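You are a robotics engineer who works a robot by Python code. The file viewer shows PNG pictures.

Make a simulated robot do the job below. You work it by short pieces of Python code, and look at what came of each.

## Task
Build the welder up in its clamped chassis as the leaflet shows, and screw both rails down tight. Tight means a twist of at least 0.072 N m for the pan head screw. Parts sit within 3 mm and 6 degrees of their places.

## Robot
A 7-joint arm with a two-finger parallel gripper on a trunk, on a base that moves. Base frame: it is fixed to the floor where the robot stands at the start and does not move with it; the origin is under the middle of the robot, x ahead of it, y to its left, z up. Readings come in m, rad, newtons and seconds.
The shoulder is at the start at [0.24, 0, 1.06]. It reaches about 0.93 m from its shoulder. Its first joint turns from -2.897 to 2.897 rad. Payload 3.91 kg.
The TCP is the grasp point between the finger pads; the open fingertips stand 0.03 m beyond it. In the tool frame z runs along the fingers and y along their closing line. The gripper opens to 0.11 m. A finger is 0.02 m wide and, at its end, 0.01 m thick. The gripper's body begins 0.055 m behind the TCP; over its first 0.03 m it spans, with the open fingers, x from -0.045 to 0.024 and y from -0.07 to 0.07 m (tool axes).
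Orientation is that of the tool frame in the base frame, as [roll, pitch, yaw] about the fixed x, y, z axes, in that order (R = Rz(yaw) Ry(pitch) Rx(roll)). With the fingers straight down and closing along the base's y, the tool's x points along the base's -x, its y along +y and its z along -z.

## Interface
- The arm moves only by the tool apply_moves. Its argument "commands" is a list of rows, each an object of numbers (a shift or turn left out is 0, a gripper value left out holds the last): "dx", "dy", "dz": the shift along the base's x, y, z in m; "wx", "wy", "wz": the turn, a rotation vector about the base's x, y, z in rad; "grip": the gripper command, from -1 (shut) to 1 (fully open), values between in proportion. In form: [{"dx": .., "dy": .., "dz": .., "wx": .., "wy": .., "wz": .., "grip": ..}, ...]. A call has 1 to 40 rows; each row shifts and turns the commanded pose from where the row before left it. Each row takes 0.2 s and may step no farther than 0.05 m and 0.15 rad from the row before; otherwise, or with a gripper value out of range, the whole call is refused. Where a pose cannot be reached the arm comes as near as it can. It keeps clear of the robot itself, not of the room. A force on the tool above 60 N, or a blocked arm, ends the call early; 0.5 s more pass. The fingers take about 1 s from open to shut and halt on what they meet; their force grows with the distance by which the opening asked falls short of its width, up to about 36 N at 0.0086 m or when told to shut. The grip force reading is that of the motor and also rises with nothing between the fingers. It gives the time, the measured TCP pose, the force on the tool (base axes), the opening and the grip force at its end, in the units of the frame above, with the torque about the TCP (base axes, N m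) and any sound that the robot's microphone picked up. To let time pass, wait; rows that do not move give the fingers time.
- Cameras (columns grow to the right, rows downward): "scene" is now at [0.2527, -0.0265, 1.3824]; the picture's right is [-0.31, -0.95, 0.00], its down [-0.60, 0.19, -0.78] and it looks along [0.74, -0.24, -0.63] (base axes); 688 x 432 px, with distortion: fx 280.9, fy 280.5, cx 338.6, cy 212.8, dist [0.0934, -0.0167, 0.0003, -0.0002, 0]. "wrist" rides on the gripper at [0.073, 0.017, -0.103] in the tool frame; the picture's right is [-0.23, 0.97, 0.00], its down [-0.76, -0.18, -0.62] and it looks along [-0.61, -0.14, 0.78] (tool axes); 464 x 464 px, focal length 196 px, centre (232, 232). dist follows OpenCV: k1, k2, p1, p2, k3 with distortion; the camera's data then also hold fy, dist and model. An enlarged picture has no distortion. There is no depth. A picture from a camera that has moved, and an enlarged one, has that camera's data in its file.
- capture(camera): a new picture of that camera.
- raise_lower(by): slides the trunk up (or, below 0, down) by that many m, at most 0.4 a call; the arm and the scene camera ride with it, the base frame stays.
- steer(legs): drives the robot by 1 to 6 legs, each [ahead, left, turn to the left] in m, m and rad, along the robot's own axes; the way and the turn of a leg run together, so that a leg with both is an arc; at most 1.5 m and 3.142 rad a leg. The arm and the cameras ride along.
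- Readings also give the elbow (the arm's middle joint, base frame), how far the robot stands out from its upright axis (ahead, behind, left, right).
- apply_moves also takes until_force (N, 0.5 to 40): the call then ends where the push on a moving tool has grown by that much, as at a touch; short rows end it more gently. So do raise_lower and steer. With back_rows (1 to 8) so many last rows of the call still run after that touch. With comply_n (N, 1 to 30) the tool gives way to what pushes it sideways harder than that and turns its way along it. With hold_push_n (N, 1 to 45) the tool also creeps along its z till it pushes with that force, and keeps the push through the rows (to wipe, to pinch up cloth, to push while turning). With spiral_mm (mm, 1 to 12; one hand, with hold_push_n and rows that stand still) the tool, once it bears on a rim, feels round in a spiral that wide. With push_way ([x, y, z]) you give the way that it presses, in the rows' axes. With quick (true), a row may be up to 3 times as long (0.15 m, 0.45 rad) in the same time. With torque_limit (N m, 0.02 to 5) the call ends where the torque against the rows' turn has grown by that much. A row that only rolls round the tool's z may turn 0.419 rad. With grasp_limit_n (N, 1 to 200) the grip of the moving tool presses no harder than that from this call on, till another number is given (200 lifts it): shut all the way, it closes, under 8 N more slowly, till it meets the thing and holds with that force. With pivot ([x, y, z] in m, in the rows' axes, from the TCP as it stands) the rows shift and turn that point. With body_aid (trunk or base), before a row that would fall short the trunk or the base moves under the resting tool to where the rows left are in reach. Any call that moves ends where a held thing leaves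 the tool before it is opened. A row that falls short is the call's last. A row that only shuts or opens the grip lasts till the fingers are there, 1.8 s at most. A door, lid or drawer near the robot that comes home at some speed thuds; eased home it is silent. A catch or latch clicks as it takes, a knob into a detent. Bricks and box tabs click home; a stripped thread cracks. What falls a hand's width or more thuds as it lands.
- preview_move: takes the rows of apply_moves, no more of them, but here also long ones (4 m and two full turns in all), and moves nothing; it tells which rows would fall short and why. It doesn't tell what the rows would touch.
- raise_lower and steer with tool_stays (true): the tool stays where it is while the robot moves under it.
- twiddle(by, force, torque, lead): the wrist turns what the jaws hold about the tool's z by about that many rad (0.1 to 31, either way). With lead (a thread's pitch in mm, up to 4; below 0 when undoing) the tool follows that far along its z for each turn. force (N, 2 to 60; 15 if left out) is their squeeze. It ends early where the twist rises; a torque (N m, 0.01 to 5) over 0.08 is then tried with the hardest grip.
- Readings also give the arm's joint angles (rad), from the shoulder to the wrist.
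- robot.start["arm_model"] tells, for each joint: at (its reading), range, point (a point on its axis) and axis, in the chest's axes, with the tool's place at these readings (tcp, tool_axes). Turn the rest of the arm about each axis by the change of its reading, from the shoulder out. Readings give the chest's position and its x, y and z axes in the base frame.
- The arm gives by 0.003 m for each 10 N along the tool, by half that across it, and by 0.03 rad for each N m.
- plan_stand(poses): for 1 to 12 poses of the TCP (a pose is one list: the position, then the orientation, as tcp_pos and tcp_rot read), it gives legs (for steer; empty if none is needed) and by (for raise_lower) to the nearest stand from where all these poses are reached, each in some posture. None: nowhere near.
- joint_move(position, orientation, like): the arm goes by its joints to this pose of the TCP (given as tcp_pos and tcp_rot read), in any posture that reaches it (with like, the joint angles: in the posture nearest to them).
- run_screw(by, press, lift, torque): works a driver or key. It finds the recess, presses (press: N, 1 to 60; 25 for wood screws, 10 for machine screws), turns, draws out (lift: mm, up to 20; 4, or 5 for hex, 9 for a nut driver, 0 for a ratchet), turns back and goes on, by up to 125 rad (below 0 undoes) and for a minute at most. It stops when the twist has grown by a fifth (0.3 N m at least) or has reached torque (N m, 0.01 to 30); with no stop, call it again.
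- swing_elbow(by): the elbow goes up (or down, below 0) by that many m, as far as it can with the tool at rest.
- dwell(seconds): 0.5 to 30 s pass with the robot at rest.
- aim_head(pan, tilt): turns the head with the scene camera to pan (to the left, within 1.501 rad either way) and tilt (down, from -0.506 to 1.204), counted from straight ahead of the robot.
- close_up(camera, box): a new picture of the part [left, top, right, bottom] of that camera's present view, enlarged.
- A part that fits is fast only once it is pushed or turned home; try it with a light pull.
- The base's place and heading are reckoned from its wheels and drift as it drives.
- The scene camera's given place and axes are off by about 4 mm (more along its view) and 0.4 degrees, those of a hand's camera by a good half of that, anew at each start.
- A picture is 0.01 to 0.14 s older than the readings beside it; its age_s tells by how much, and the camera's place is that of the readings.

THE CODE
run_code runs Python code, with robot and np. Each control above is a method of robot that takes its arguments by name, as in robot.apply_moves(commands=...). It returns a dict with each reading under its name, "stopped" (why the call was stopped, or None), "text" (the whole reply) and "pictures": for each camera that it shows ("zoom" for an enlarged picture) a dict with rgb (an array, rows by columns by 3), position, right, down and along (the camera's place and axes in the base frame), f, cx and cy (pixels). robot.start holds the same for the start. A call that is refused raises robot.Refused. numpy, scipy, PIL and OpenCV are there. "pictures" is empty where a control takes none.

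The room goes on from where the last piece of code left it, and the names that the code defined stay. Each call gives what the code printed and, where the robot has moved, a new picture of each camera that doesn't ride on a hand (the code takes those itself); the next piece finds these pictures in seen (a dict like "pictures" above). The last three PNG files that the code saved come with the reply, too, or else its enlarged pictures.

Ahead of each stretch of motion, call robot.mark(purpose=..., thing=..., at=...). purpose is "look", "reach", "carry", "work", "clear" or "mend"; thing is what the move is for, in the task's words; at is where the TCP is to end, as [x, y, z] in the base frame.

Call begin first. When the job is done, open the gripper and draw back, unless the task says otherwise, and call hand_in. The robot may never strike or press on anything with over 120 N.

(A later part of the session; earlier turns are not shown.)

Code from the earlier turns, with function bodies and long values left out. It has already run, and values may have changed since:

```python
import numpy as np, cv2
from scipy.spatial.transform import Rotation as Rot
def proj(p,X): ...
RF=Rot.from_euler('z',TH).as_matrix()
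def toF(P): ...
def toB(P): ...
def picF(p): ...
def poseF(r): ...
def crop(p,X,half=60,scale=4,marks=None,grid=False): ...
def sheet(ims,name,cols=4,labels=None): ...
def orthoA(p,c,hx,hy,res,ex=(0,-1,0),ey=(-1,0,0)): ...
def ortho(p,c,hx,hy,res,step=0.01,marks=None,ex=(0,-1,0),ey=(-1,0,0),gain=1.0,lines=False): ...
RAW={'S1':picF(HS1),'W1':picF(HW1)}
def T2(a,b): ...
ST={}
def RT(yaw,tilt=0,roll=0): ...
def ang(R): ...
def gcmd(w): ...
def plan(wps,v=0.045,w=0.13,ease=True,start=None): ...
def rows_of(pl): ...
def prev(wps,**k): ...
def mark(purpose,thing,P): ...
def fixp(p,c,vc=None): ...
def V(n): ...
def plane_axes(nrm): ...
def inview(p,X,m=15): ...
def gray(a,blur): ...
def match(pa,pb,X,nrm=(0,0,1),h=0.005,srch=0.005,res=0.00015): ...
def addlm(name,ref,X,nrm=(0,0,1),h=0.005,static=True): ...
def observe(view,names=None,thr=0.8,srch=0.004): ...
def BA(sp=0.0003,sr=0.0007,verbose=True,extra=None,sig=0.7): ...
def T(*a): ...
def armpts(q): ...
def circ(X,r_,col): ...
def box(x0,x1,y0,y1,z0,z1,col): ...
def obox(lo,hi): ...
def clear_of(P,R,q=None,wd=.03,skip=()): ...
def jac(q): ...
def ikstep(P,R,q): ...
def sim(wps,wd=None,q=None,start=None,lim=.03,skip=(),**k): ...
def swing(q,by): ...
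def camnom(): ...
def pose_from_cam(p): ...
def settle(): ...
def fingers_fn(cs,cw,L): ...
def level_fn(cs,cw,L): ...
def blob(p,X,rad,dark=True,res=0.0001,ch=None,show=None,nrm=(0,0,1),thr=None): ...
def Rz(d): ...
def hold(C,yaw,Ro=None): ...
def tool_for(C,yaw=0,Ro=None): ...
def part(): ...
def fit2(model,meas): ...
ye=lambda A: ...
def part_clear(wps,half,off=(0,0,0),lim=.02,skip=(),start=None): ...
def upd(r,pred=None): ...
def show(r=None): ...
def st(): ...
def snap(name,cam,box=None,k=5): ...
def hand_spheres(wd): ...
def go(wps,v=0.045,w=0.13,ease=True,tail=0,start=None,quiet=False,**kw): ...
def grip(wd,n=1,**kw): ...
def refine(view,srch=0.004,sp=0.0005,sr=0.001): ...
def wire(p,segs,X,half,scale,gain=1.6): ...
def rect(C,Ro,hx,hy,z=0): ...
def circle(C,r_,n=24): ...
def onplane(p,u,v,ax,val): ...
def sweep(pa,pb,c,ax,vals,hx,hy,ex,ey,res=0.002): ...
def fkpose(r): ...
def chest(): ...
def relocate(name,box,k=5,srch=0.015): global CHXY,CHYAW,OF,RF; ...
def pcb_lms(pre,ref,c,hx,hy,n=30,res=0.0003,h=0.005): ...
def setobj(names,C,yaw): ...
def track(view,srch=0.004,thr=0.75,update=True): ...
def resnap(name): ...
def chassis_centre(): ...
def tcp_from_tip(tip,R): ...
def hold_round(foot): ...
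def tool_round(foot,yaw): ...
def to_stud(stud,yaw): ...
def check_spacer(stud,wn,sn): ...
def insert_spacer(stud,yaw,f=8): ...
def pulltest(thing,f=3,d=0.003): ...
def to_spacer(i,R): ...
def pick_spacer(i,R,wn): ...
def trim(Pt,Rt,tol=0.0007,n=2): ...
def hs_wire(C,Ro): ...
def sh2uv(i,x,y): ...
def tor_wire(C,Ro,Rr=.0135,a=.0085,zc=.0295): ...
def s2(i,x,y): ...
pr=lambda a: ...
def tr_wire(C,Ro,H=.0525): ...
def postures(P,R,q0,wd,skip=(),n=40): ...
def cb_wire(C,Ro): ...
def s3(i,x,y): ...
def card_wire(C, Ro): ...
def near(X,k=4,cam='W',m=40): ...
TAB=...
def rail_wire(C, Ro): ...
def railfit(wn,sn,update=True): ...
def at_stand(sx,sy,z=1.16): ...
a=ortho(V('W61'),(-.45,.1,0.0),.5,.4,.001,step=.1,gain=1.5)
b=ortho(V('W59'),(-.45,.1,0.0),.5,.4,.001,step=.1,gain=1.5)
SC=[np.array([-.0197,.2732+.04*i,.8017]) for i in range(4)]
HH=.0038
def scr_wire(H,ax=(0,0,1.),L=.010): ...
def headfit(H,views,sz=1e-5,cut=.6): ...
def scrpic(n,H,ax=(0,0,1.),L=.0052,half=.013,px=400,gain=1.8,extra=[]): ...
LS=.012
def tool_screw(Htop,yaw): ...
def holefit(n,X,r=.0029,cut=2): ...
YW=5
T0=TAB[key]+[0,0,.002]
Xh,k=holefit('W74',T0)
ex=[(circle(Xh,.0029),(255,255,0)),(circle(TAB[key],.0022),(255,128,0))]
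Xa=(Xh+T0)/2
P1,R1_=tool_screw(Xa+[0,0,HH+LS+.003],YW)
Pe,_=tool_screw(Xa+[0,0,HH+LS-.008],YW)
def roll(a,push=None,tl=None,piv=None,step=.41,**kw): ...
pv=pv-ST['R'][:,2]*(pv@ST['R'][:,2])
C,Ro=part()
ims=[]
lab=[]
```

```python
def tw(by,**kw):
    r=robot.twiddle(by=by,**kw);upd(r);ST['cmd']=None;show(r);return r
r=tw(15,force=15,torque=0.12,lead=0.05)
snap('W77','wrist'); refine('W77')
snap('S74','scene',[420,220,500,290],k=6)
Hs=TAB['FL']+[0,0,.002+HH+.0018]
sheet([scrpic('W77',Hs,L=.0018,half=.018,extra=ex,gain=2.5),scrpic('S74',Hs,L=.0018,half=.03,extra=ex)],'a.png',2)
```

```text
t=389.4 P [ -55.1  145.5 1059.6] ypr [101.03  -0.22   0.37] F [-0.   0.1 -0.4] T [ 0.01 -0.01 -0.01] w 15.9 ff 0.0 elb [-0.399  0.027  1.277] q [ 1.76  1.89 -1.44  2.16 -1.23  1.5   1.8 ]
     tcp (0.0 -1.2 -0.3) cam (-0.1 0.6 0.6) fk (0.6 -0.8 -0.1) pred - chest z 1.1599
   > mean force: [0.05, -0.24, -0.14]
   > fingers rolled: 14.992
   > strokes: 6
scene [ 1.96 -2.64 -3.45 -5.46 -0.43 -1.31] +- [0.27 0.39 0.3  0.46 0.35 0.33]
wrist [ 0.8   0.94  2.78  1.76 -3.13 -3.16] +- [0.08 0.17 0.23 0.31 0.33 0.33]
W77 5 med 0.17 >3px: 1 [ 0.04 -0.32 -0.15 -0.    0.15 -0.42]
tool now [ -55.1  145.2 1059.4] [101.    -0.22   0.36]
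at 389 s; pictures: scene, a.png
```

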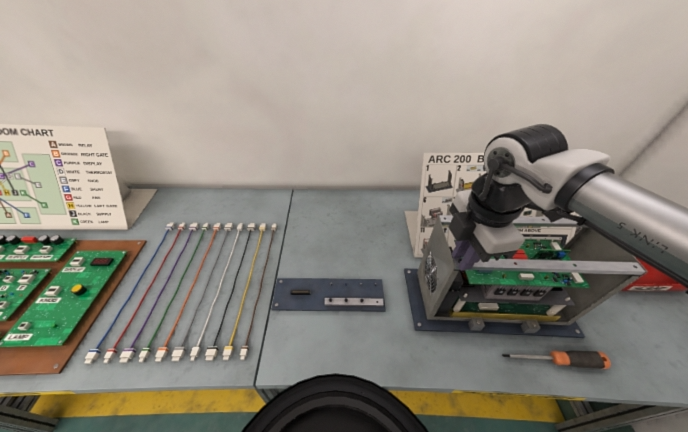

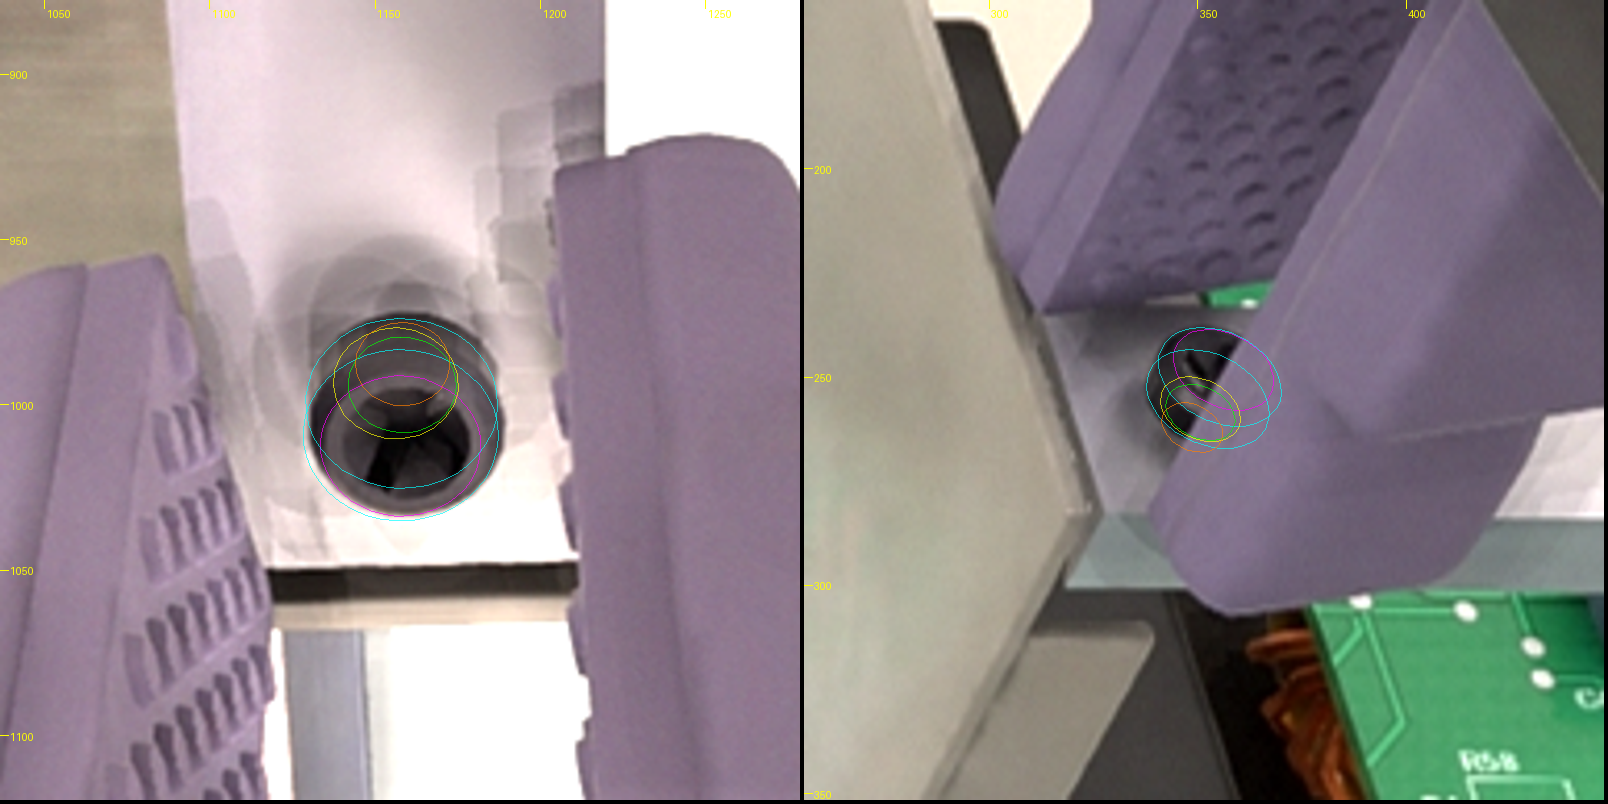

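```python
r=tw(20,force=15,torque=0.12,lead=0.02)
snap('W78','wrist'); refine('W78')
snap('S75','scene',[420,220,500,290],k=6)
Hs=TAB['FL']+[0,0,.002+HH]
sheet([scrpic('W78',Hs,L=.0,half=.018,extra=ex,gain=2.5),scrpic('S75',Hs,L=.0,half=.03,extra=ex)],'a.png',2)
```

```text
t=457.9 P [ -55.3  144.3 1058.9] ypr [90.44  0.13  1.05] F [0.1 0.3 0.1] T [-0.03  0.   -0.04] w 15.5 ff 0.0 elb [-0.406  0.036  1.294] q [ 1.78  1.96 -1.46  2.17 -1.2   1.43  1.96]
     tcp (-0.3 -0.7 0.9) cam (0.0 1.0 -0.1) fk (0.8 -0.8 -0.1) pred - chest z 1.1586
   > mean force: [0.25, 0.04, -0.07]
   > fingers rolled: 19.024
   > strokes: 7
scene [ 1.98 -2.63 -3.45 -5.45 -0.44 -1.32] +- [0.26 0.39 0.3  0.46 0.35 0.32]
wrist [ 0.8   0.95  2.8   1.75 -3.1  -3.18] +- [0.08 0.17 0.23 0.31 0.32 0.33]
W78 10 med 0.20 >3px: 0 [ 0.08  0.29 -0.03  0.31  0.01  0.53]
tool now [ -55.2  144.6 1058.9] [90.47  0.11  1.05]
at 458 s; pictures: scene, a.png
```

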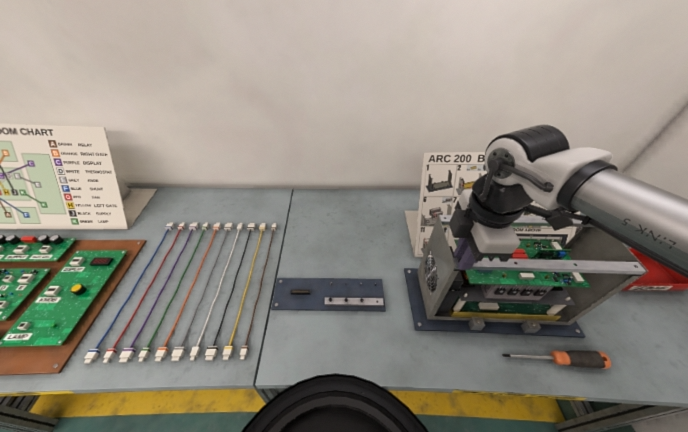

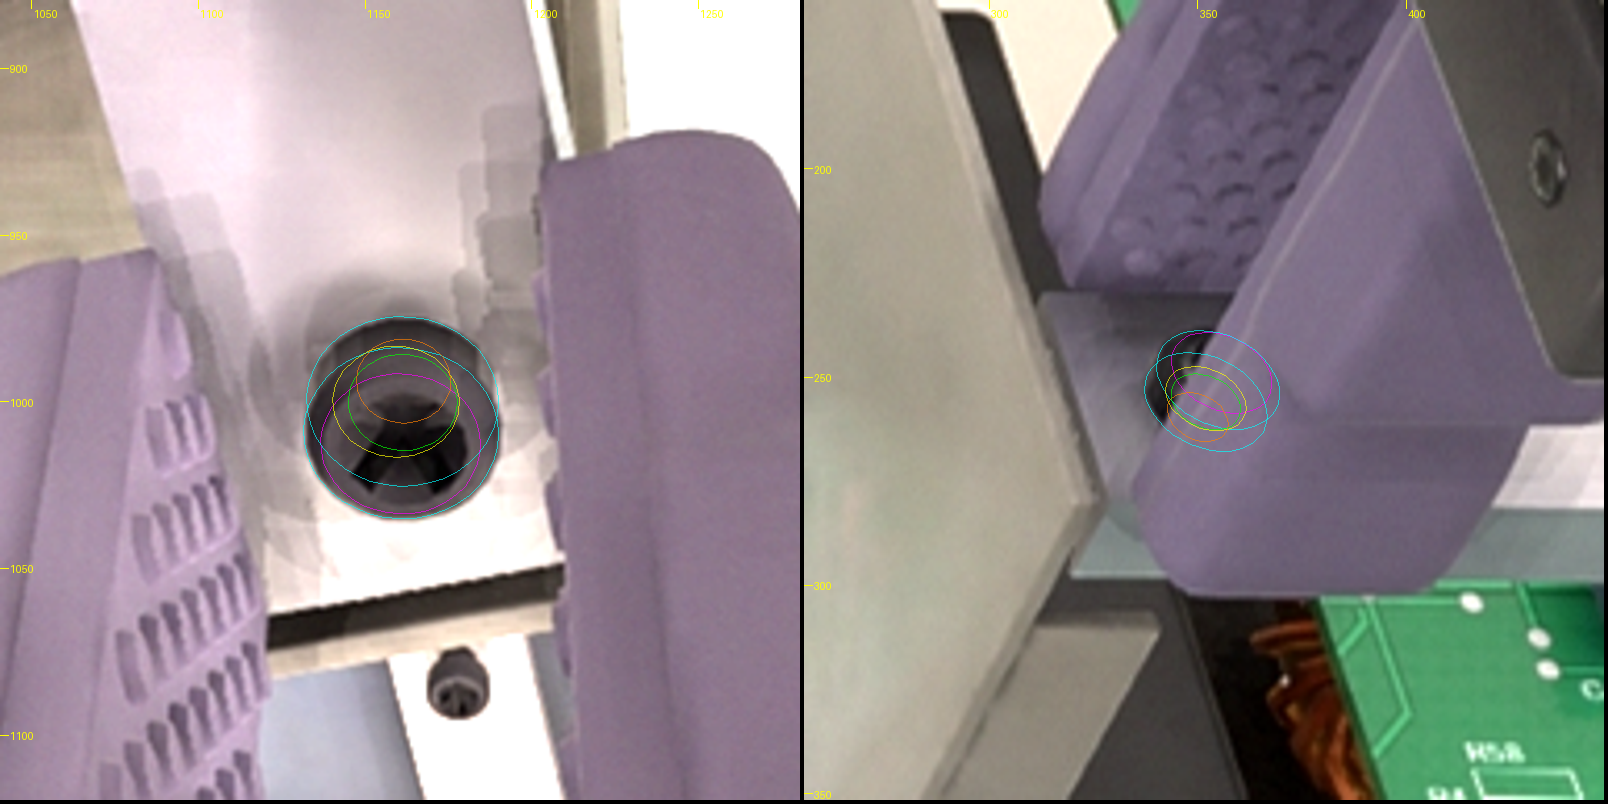

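```python
print(r['text']);print({k:v for k,v in r.items() if k not in('text','pictures')})
ims=[]
for n,z in(('W73',None),('W75',None),('W76',None),('W77',.0016),('W78',0)):
    if z is None: X=RAW[n]['tcp'][0]+RAW[n]['tcp'][1]@ST['oC']
    else: X=TAB['FL']+[0,0,.002+HH+z]
    ims.append(ortho(V(n),X,.007,.007,.00004,step=0,gain=3.5))
sheet(ims,'a.png',5)
```

```text
time: 457.9
tcp_pos: [0.8163, -0.2883, 1.0598]
tcp_rot: [-3.123, -0.002, -1.86]
contact_force: [0.2, 0.3, 0.1]
mean force: [0.25, 0.04, -0.07]
wrist_torque: [-0.03, 0.01, -0.04]
grip_width: 0.0155
finger_force: 0.0
joint angles: [1.782, 1.955, -1.464, 2.166, -1.201, 1.426, 1.957]
elbow: [0.4499, -0.2884, 1.294]
trunk travel left (down, up): [-0.674, 0.009]
robot x, y, heading: [0.351, 0.0852, -0.287]
stands out: [0.609, 0.34, 0.34, 0.406]
chest position: [0.4843, 0.0493, 1.1586]
chest axes: [[0.9595, -0.2816, 0.0], [0.2816, 0.9595, 0.0], [0.0, 0.0, 1.0]]
head pan, tilt: [0.0, 0.801]
fingers rolled: 19.024
strokes: 7
{'stopped': None, 'time': 457.9, 'tcp_pos': [0.8163, -0.2883, 1.0598], 'tcp_rot': [-3.123, -0.002, -1.86], 'contact_force': [0.2, 0.3, 0.1], 'mean force': [0.25, 0.04, -0.07], 'wrist_torque': [-0.03, 0.01, -0.04], 'grip_width': 0.0155, 'finger_force': 0.0, 'joint angles': [1.782, 1.955, -1.464, 2.166, -1.201, 1.426, 1.957], 'elbow': [0.4499, -0.2884, 1.294], 'trunk travel left (down, up)': [-0.674, 0.009], 'robot x, y, heading': [0.351, 0.0852, -0.287], 'stands out': [0.609, 0.34, 0.34, 0.406], 'chest position': [0.4843, 0.0493, 1.1586], 'chest axes': [[0.9595, -0.2816, 0.0], [0.2816, 0.9595, 0.0], [0.0, 0.0, 1.0]], 'head pan, tilt': [0.0, 0.801], 'fingers rolled': 19.024, 'strokes': 7}
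at 458 s; pictures: a.png
```

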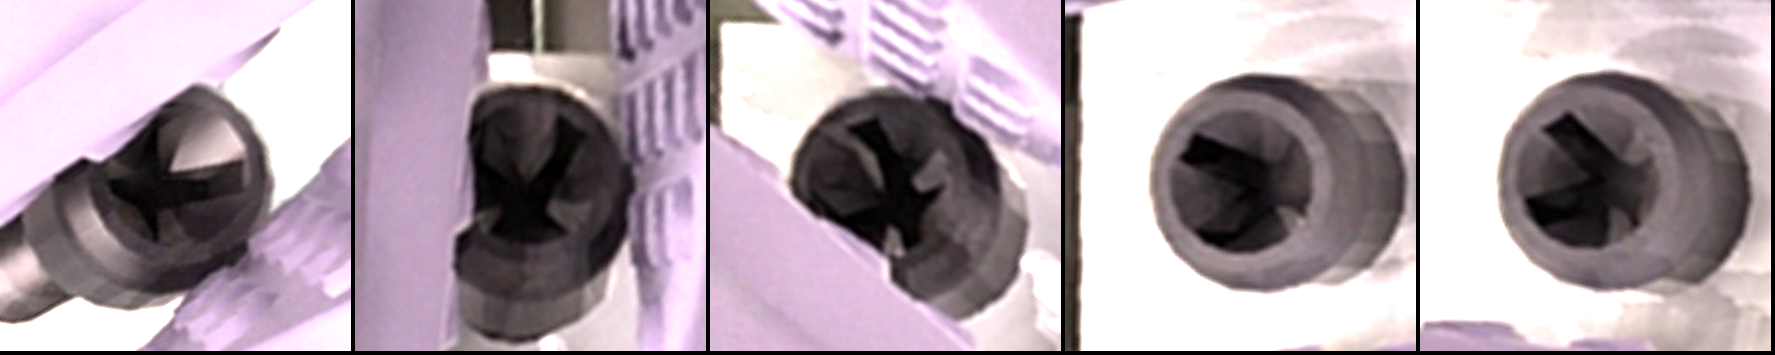

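```python
print(robot.capture(camera='scene').keys())
Hs=TAB['FL']+[0,0,.002+HH]
Hf,e,k=headfit(Hs,['W78'],cut=2);print(np.round(Hf*1e3,2),e,k)
r=go([(np.array([Hf[0],Hf[1],1.0593]),RT(100))],v=.002,w=.1,tail=1)
r=grip(0,grasp_limit_n=25)
snap('W79','wrist',[190,160,280,240],k=6)
def torq(n=1):
    return np.round(np.mean([np.array(robot.dwell(seconds=.5)['wrist_torque'])@RF for _ in range(n)],0),3)
r=roll(0.6,tl=.10,step=.03)
snap('W80','wrist',[190,160,280,240],k=6)
sheet([ortho(V(n),Hs,.007,.007,.00003,step=0,gain=3.5) for n in('W78','W79','W80')],'a.png',3)
```

```text
dict_keys(['stopped', 'text', 'taken', 'pictures'])
[ -54.68  145.55 1031.8 ] 0.04582071768976095 36
t=459.0 P [ -54.1  145.6 1060. ] ypr [100.18  -0.01  -0.03] F [-0.2 -0.6  0.2] T [ 0.02 -0.   -0.01] w 15.5 ff 0.0 elb [-0.393  0.026  1.273] q [ 1.76  1.88 -1.43  2.15 -1.24  1.52  1.82]
     tcp (0.7 0.0 0.8) cam (-0.2 1.2 0.0) fk (0.7 -1.0 -0.1) pred (-0.6 -0.0 -0.7) chest z 1.1589
t=460.0 P [ -54.3  145.5 1059.9] ypr [100.1    0.03  -0.21] F [-0.9  0.   0.5] T [-0.02  0.03 -0.02] w 7.6 ff 28.9 elb [-0.393  0.026  1.273] q [ 1.76  1.88 -1.43  2.15 -1.24  1.52  1.82]
     tcp (0.4 -0.3 -0.8) cam (-0.8 1.0 1.0) fk (0.3 -0.9 -0.2) pred (0.3 0.1 0.2) chest z 1.1589
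   > mean force: [-1.04, 0.22, 0.07]
t=466.0 P [ -54.5  145.5 1059.1] ypr [65.54  0.06 -0.03] F [-3.7 -0.9  0.8] T [-0.04  0.08 -0.02] w 7.3 ff 29.1 elb [-0.396  0.03   1.279] q [ 1.76  1.9  -1.44  2.15 -1.22  1.5   2.41]
     tcp (-0.1 -0.1 -0.8) cam (0.0 2.0 0.0) fk (0.5 -0.9 0.4) pred - chest z 1.1576
at 466 s; pictures: scene, a.png
```

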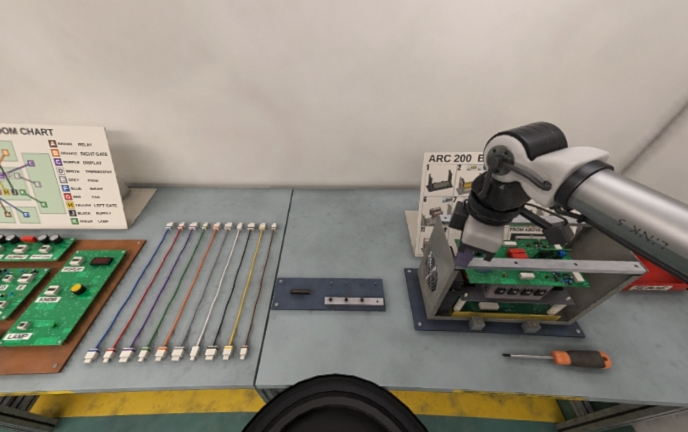

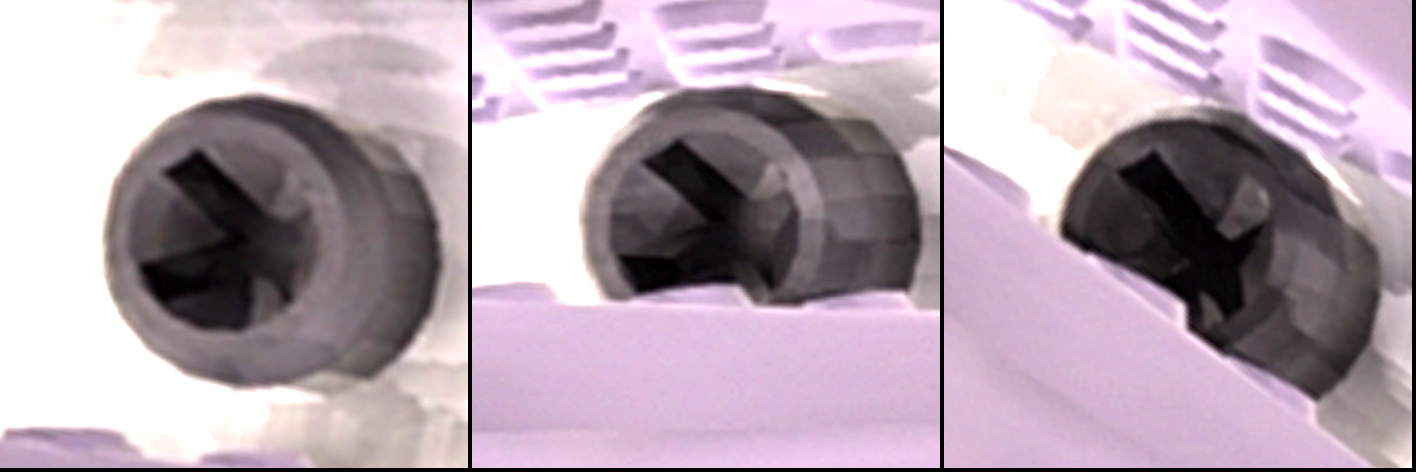

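```python
r=grip(0,grasp_limit_n=200)
r=roll(0.45,tl=.08,step=.09)
snap('W81','wrist',[190,160,280,240],k=6)
sheet([ortho(V(n),Hs,.007,.007,.00003,step=0,gain=3.5) for n in('W79','W80','W81')],'a.png',3)
```

```text
t=466.3 P [ -54.6  145.5 1059. ] ypr [65.48  0.08 -0.03] F [-3.8 -1.2  0.4] T [-0.04  0.07 -0.05] w 7.3 ff 29.2 elb [-0.396  0.029  1.278] q [ 1.76  1.9  -1.44  2.15 -1.22  1.5   2.42]
     tcp (-0.1 0.0 -0.7) cam (0.0 2.1 0.0) fk (0.5 -1.1 0.8) pred - chest z 1.1576
   > mean force: [-3.17, 1.16, 0.88]
t=467.6 P [ -54.1  146.4 1059.3] ypr [51.84 -0.21 -0.28] F [-0.1 -0.7  0. ] T [-0.02 -0.01  0.03] w 7.4 ff 29.2 elb [-0.397  0.034  1.291] q [ 1.76  1.94 -1.45  2.15 -1.2   1.46  2.64]
     tcp (-0.1 -0.5 -1.0) cam (1.0 0.2 0.3) fk (0.5 -1.0 0.4) pred - chest z 1.1576
   > stopped in row 4: the torque grew by the amount asked; the commanded pose is now the measured one
at 468 s; pictures: scene, a.png
```

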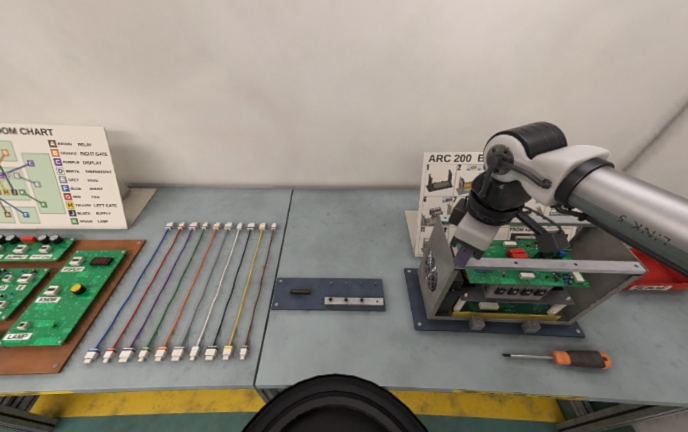

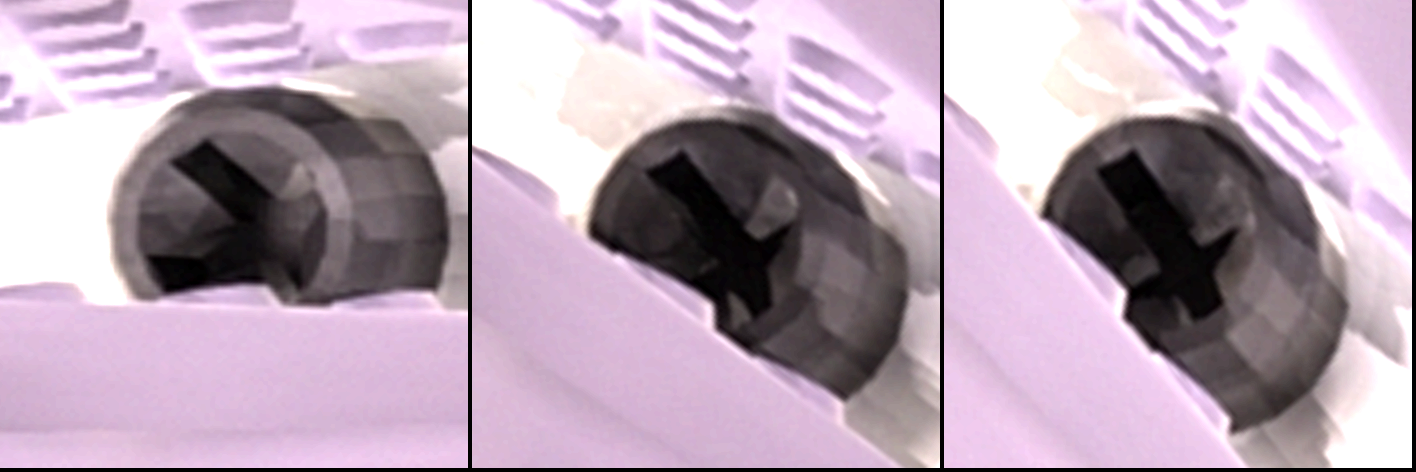

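```python
grip(.016,grasp_limit_n=200); ST['cmd']=None
r=go([(np.array([-.0547,.1455,1.0591]),RT(165))],v=.002,w=.145,tail=1)
r=tw(2.5,force=45,torque=0.10,lead=0.01); print(r['stopped'])
snap('W82','wrist',[190,160,280,240],k=6)
sheet([ortho(V(n),Hs,.007,.007,.00003,step=0,gain=3.5) for n in('W78','W81','W82')],'a.png',3)
```

```text
t=468.1 P [ -54.1  146.4 1059.3] ypr [51.85 -0.21 -0.27] F [0.7 0.3 0.6] T [ 0.02 -0.01 -0.01] w 16.6 ff 0.0 elb [-0.397  0.034  1.291] q [ 1.76  1.94 -1.45  2.15 -1.2   1.46  2.64]
     tcp (-0.2 -0.4 -1.0) cam (1.0 0.3 0.3) fk (0.5 -1.0 0.4) pred (-0.0 0.0 0.0) chest z 1.1576
   > mean force: [-0.18, 0.13, 0.46]
t=471.7 P [ -55.1  145.3 1059.6] ypr [164.98   0.03  -0.07] F [0.3 0.2 0.2] T [0.04 0.02 0.  ] w 16.6 ff 0.1 elb [-0.389  0.013  1.22 ] q [ 1.73  1.72 -1.34  2.15 -1.32  1.68  0.73]
     tcp (0.0 -0.7 1.4) cam (-0.6 -0.1 0.3) fk (0.5 -0.9 0.0) pred (0.4 0.2 -0.5) chest z 1.1564
t=496.2 P [ -55.2  145.6 1059.4] ypr [141.84   0.13   0.19] F [0.2 0.8 0.1] T [-0.03  0.01  0.01] w 14.6 ff 0.1 elb [-0.382  0.009  1.183] q [ 1.7   1.6  -1.29  2.16 -1.38  1.78  1.16]
     tcp (-0.1 -0.5 0.5) cam (0.0 1.1 0.0) fk (1.2 -1.0 -0.4) pred - chest z 1.1581
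   > mean force: [0.14, 0.33, -0.19]
   > fingers rolled: 2.496
   > strokes: 4
None
at 496 s; pictures: scene, a.png
```

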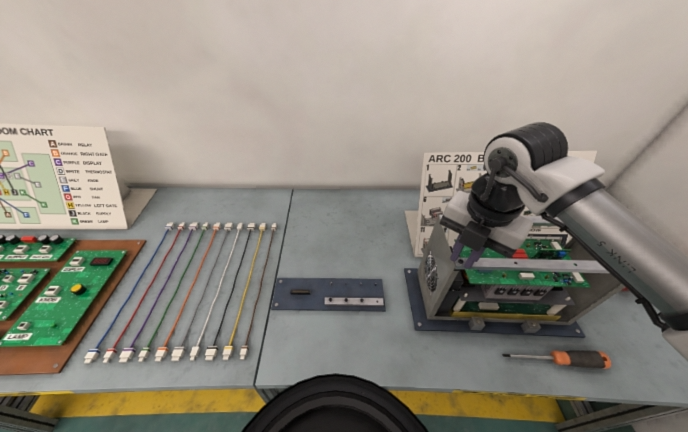

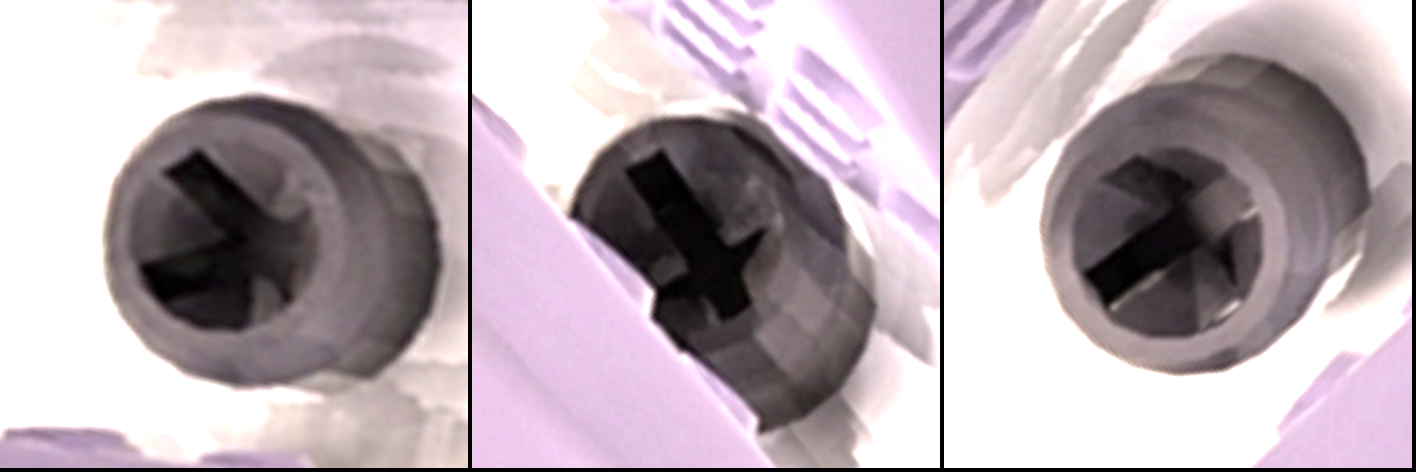

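```python
from PIL import Image
snap('S76','scene'); snap('W83','wrist')
a=Image.fromarray(V['S76']['rgb']).resize((1376,864),Image.LANCZOS); a.save('/tmp/s76.png')
b=Image.fromarray(V['W83']['rgb']).resize((928,928),Image.LANCZOS); b.save('/tmp/w83.png')
print(ST['P'],ST['R'],ST['cmd'])
print(V['S76'].keys())
print(sorted(V.keys()))
```

```text
Traceback (most recent call last):
  File "code201", line 3, in <module>
    a=Image.fromarray(V['S76']['rgb']).resize((1376,864),Image.LANCZOS); a.save('/tmp/s76.png')
                      ~^^^^^^^
TypeError: 'function' object is not subscriptable
at 496 s; pictures: 3079_zoom.png, 3080_zoom.png, 3081_zoom.png
```

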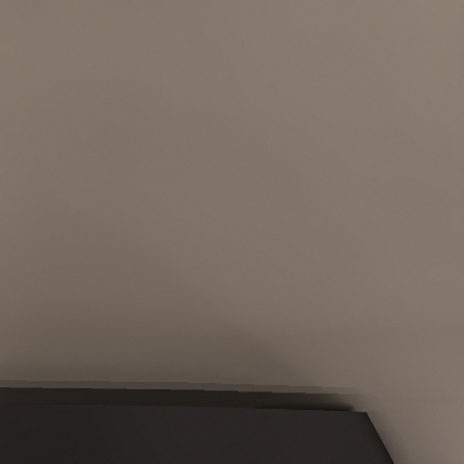

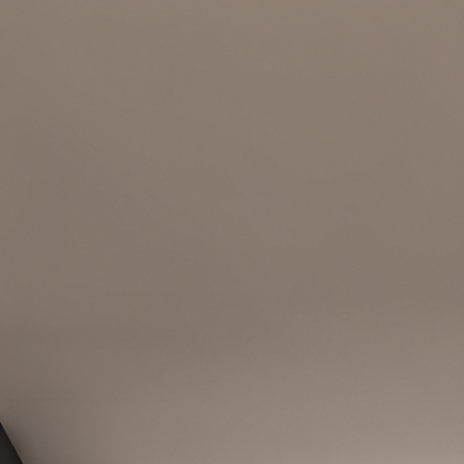

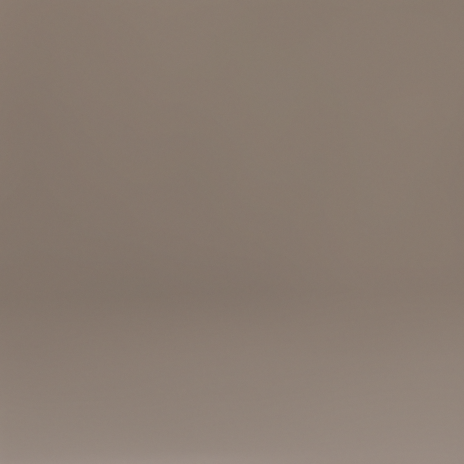

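```python
s=V('S76'); print(type(s), {k:(np.shape(v) if hasattr(v,'shape') else v) for k,v in s.items()})
w=V('W83')
def savev(n,fn,wd=1400):
    im=Image.fromarray(np.asarray(V(n)['rgb']).astype(np.uint8))
    sc=wd/im.size[0]
    im.resize((wd,int(im.size[1]*sc)),Image.LANCZOS).save(fn)
savev('S76','/tmp/s76.png',1500); savev('W83','/tmp/w83.png',900)
print(ST['P'],ST['R'],ST['cmd'])
```

```text
<class 'dict'> {'position': (3,), 'right': (3,), 'down': (3,), 'along': (3,), 'rgb': (2147, 3321, 3), 'f': 1449.3, 'cx': (), 'cy': (), 'cam': 'scene', 'tcp': (array([-0.0552,  0.1456,  1.0594]), array([[ 0.7863, -0.6179,  0.0038],
       [-0.6179, -0.7863,  0.0012],
       [ 0.0022, -0.0033, -1.    ]])), 'w': 0.0146, 'name': 'S76'}
[-0.0552  0.1456  1.0594] [[ 0.7863 -0.6179  0.0038]
 [-0.6179 -0.7863  0.0012]
 [ 0.0022 -0.0033 -1.    ]] None
at 496 s; pictures: s76.png, w83.png
```

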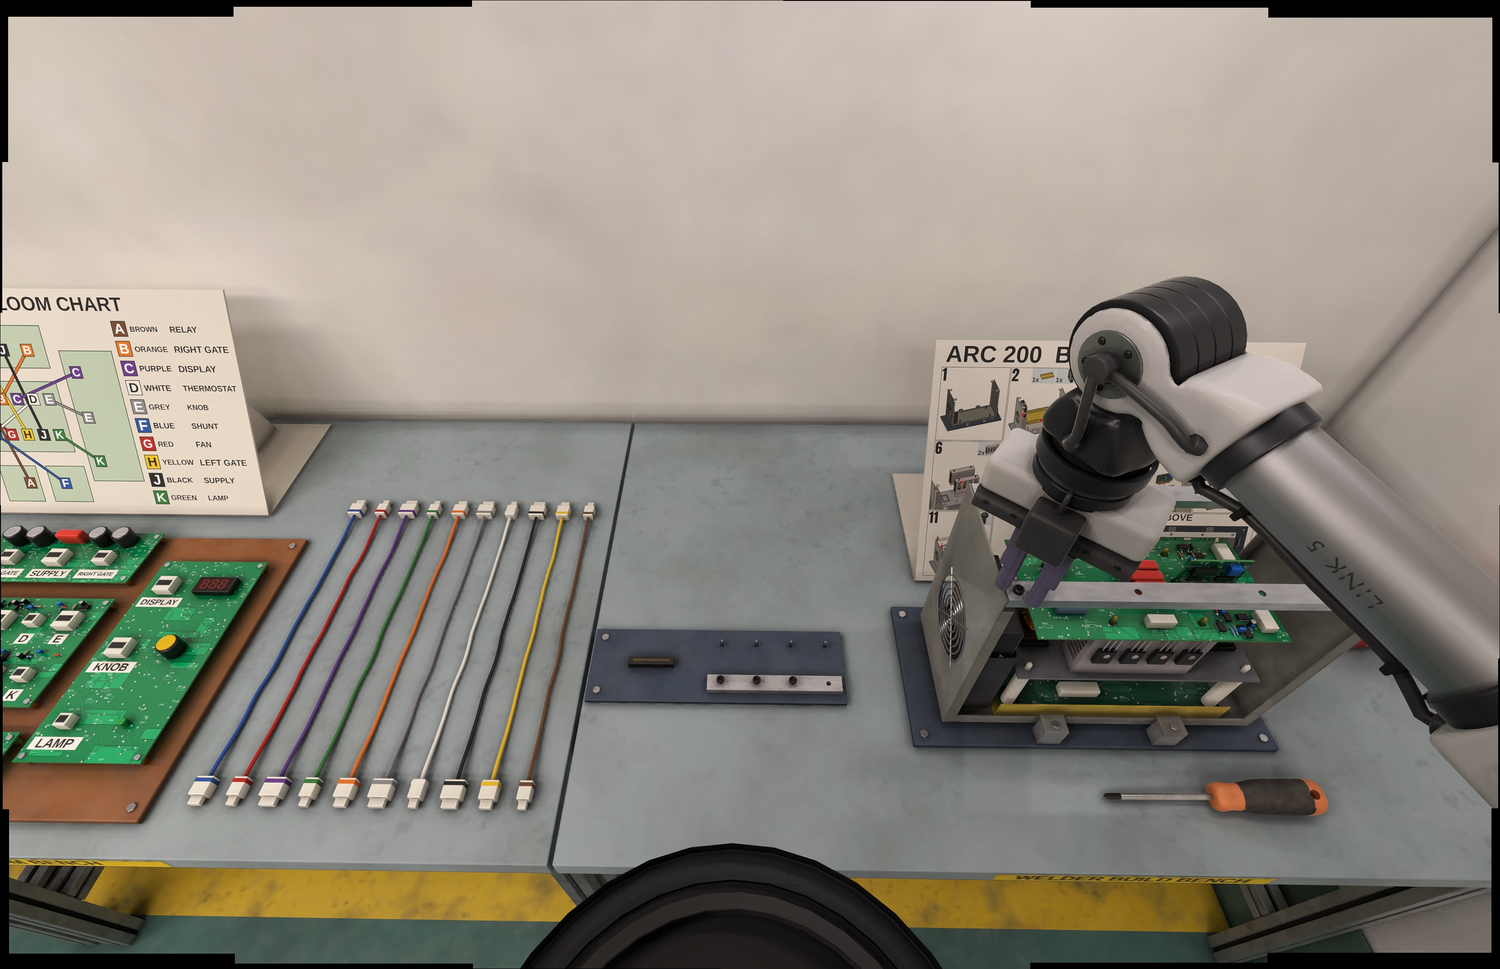

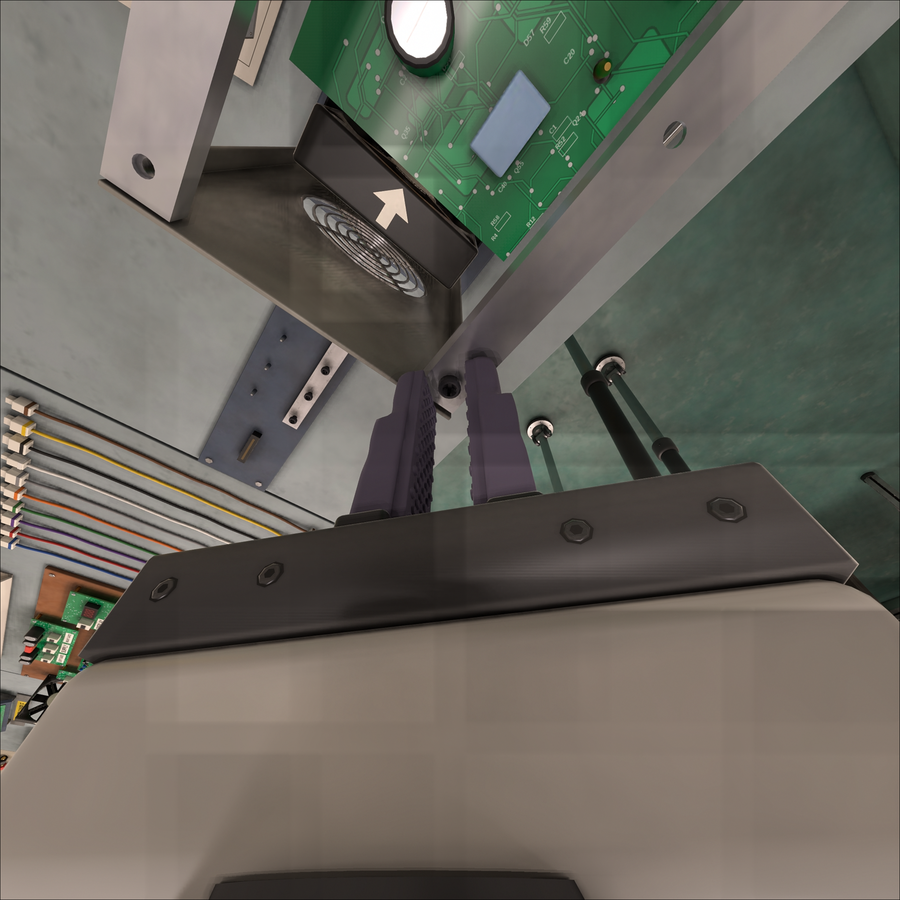

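```python
import glob,os
fs=sorted(glob.glob('/tmp/*'),key=os.path.getmtime); print(len(fs),[os.path.basename(f) for f in fs[:40]])
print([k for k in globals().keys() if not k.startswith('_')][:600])
```

```text
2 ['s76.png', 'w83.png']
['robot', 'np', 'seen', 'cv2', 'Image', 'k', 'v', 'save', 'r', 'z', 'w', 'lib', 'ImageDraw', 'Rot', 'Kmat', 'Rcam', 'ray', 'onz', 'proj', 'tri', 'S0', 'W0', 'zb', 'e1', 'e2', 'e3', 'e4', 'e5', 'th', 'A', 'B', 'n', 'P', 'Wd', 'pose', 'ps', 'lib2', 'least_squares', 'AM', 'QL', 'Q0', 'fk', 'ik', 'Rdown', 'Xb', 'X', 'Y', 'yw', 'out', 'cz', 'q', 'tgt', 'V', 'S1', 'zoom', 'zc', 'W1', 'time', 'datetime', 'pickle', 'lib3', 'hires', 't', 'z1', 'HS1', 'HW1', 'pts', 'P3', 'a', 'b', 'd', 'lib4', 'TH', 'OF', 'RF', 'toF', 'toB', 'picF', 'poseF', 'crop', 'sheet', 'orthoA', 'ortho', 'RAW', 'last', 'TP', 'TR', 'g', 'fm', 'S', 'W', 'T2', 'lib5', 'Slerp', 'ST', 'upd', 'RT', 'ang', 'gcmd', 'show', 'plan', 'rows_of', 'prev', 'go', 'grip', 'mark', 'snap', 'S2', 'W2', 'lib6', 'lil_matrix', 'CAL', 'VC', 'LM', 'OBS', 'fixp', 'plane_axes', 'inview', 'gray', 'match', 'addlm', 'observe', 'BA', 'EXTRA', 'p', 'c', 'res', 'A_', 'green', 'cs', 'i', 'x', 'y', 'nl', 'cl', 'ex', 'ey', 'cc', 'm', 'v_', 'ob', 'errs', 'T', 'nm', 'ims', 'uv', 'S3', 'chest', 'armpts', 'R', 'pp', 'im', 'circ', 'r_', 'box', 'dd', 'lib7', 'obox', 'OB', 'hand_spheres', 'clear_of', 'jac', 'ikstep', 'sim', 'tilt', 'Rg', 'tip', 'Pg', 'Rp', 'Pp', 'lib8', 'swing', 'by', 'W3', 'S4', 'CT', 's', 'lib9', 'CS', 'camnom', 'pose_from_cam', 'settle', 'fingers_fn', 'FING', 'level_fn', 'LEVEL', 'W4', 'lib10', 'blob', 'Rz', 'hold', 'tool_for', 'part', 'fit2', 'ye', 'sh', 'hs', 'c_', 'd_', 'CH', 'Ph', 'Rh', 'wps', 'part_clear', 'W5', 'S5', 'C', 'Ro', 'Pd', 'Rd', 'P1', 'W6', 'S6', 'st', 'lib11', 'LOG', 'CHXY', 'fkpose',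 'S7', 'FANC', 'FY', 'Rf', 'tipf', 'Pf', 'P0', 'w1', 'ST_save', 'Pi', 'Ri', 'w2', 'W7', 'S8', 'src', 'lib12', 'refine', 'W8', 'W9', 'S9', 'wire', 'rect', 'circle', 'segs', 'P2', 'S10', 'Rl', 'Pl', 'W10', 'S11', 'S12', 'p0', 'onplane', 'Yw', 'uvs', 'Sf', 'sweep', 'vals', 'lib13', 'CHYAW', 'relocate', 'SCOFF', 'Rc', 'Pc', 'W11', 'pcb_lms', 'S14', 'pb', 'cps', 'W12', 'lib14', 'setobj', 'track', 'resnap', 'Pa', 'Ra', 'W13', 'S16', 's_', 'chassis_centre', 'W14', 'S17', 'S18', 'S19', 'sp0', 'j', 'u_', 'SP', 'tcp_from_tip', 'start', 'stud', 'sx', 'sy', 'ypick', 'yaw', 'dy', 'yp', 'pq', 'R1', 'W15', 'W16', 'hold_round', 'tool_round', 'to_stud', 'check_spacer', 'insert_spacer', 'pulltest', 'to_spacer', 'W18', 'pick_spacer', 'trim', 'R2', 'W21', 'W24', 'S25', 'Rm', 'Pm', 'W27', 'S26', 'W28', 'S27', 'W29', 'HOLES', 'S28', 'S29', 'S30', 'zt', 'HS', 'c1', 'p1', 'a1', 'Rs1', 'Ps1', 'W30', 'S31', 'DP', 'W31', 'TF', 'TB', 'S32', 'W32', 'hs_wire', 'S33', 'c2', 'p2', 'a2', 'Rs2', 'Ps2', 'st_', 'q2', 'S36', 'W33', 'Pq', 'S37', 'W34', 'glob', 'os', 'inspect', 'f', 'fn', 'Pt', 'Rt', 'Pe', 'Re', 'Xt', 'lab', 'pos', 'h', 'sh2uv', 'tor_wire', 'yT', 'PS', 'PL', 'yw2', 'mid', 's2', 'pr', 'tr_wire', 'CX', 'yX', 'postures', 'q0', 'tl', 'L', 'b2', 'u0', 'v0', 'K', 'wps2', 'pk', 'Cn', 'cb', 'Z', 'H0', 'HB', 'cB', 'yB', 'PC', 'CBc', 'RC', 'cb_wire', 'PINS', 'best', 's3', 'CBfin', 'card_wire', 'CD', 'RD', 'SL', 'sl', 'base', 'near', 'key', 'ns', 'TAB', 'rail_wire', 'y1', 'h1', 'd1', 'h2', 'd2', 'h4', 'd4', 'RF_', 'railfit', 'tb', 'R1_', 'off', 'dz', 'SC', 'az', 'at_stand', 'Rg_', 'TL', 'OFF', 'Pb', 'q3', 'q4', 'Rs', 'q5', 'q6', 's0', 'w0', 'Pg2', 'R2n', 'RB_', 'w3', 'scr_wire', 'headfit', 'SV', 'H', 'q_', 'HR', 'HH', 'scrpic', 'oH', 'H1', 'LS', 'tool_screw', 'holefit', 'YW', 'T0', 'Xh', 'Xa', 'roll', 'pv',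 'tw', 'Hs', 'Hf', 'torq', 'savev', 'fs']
at 496 s; pictures: none, as the robot has not moved
```

```python
print(list(RAW.keys())[:400] if isinstance(RAW,dict) else type(RAW))
ims=[]
for n in ['HS1','S2','S3','S4']:
    try:
        p=V(n); print(n,p['rgb'].shape,p['position'])
    except Exception as e: print(n,'no',e)
```

```text
['S1', 'W1', 'S2', 'W2', 'S3', 'W3', 'S4', 'W4', 'W5', 'S5', 'W6', 'S6', 'S7', 'W7', 'S8', 'W8', 'W9', 'S9', 'S10', 'W10', 'S11', 'S12', 'S13', 'W11', 'S14', 'W12', 'S15', 'W13', 'S16', 'W14', 'S17', 'S18', 'S19', 'S20', 'W15', 'W16', 'S21', 'W17', 'W18', 'W19', 'S22', 'W20', 'W21', 'W22', 'S23', 'W23', 'W24', 'W25', 'S24', 'W26', 'S25', 'W27', 'S26', 'W28', 'S27', 'W29', 'S28', 'S29', 'S30', 'W30', 'S31', 'W31', 'S32', 'W32', 'S33', 'S34', 'S35', 'S36', 'W33', 'S37', 'W34', 'W35', 'S38', 'S39', 'S40', 'S41', 'W36', 'S42', 'W37', 'W38', 'W39', 'W40', 'S43', 'W41', 'S44', 'W42', 'S45', 'W43', 'W44', 'W45', 'S46', 'W46', 'S47', 'W47', 'W48', 'W49', 'S48', 'W50', 'S49', 'S50', 'W51', 'W52', 'W53', 'S51', 'W54', 'S52', 'W55', 'S53', 'W56', 'S54', 'W57', 'S55', 'W58', 'S56', 'S57', 'W59', 'S58', 'W60', 'S59', 'W61', 'S60', 'W62', 'S61', 'S62', 'S63', 'W63', 'S64', 'W64', 'W65', 'W66', 'W67', 'S65', 'S66', 'W68', 'S67', 'W69', 'S68', 'S69', 'W70', 'S70', 'W71', 'W72', 'W73', 'S71', 'W74', 'S72', 'W75', 'W76', 'S73', 'W77', 'S74', 'W78', 'S75', 'W79', 'W80', 'W81', 'W82', 'S76', 'W83']
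HS1 no 'HS1'
S2 (1599, 2693, 3) [-0.343   0.001   1.4747]
S3 (1788, 1485, 3) [-0.343   0.0012  1.4763]
S4 (603, 834, 3) [-0.3429  0.0011  1.4768]
at 496 s; pictures: none, as the robot has not moved
```

```python
p=V('S2'); uv=proj(p,np.array([0.26,-0.06,0.92])); print(uv)
im=Image.fromarray(np.asarray(p['rgb']).astype(np.uint8))
u,v_=np.ravel(uv)[:2]
im.crop((int(u-450),int(v_-280),int(u+450),int(v_+280))).resize((1800,1120),Image.LANCZOS).save('/tmp/leaf.png')
```

```text
[1518.267  433.641]
at 496 s; pictures: leaf.png
```

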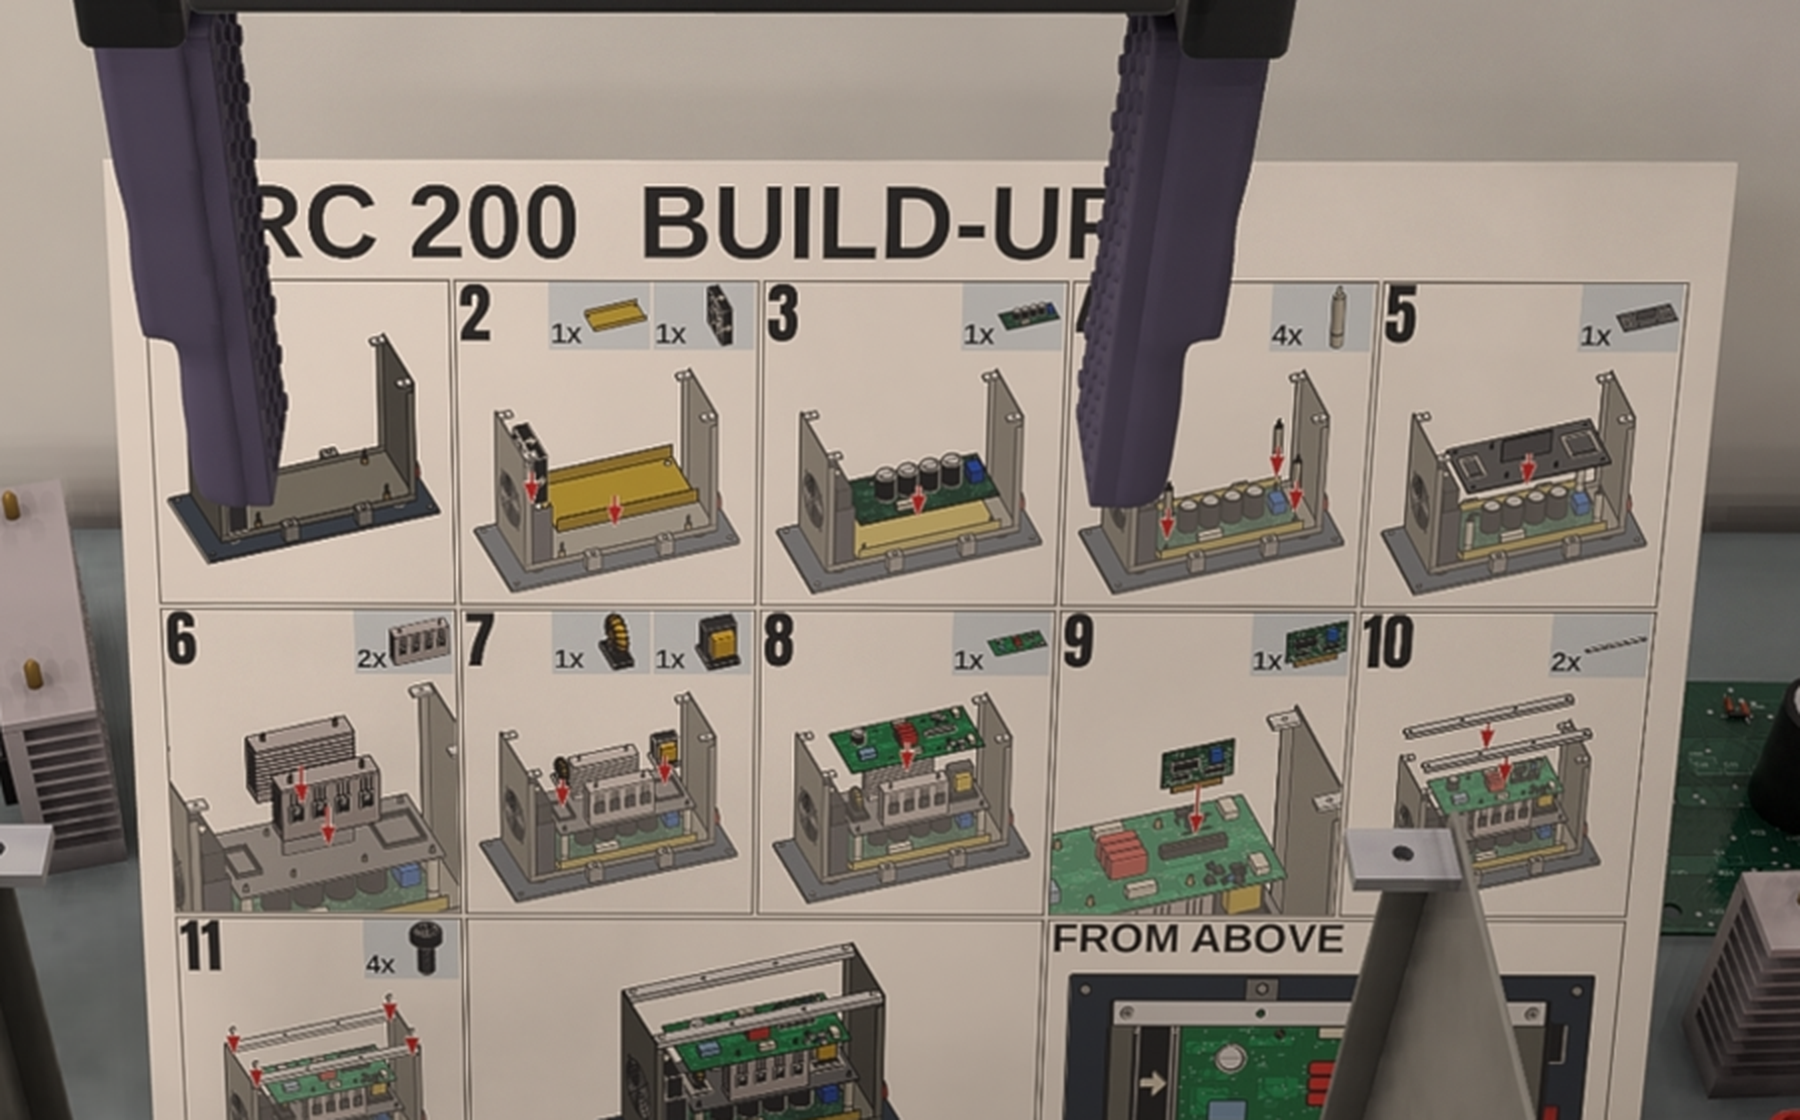

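```python
print(ST['simshift'], ST['scxy'], ST['fkoff'])
H=SC[1].copy(); Pg=H+[0,0,0.0251]; Rg=RT(-45)
P0=ST['P'].copy()
wps=[(P0+[0,0,0.022],RT(142),0.02),(np.array([-0.045,0.22,1.09]),RT(185),0.02),(np.array([-0.03,0.30,1.03]),RT(250),0.02),(np.array([H[0],H[1],0.91]),RT(315),0.02),(Pg+[0,0,0.018],Rg,0.02)]
o=sim(wps,wd=0.02); print(o)
print(prev(wps))
```

```text
0 [-0.3599  0.3699] [-0.0008  0.001   0.    ]
sim: ikerr 0.0000 q [ 1.36  1.28 -1.77  2.26 -1.92  1.6  -1.42] elb [-0.26   0.043  1.05 ] | finger-wallL 0@0%, finger-railF 1@0%, finger-tabFL 4@0%, finger-flFL 19@0%, finger-bar 22@100%, forearm-wallL 26@100%, forearm-railF 29@100%
[ 1.356   1.285  -1.769   2.2569 -1.9155  1.6032 -1.4195]
27 rows: every row is in reach
None
at 496 s; pictures: scene
```

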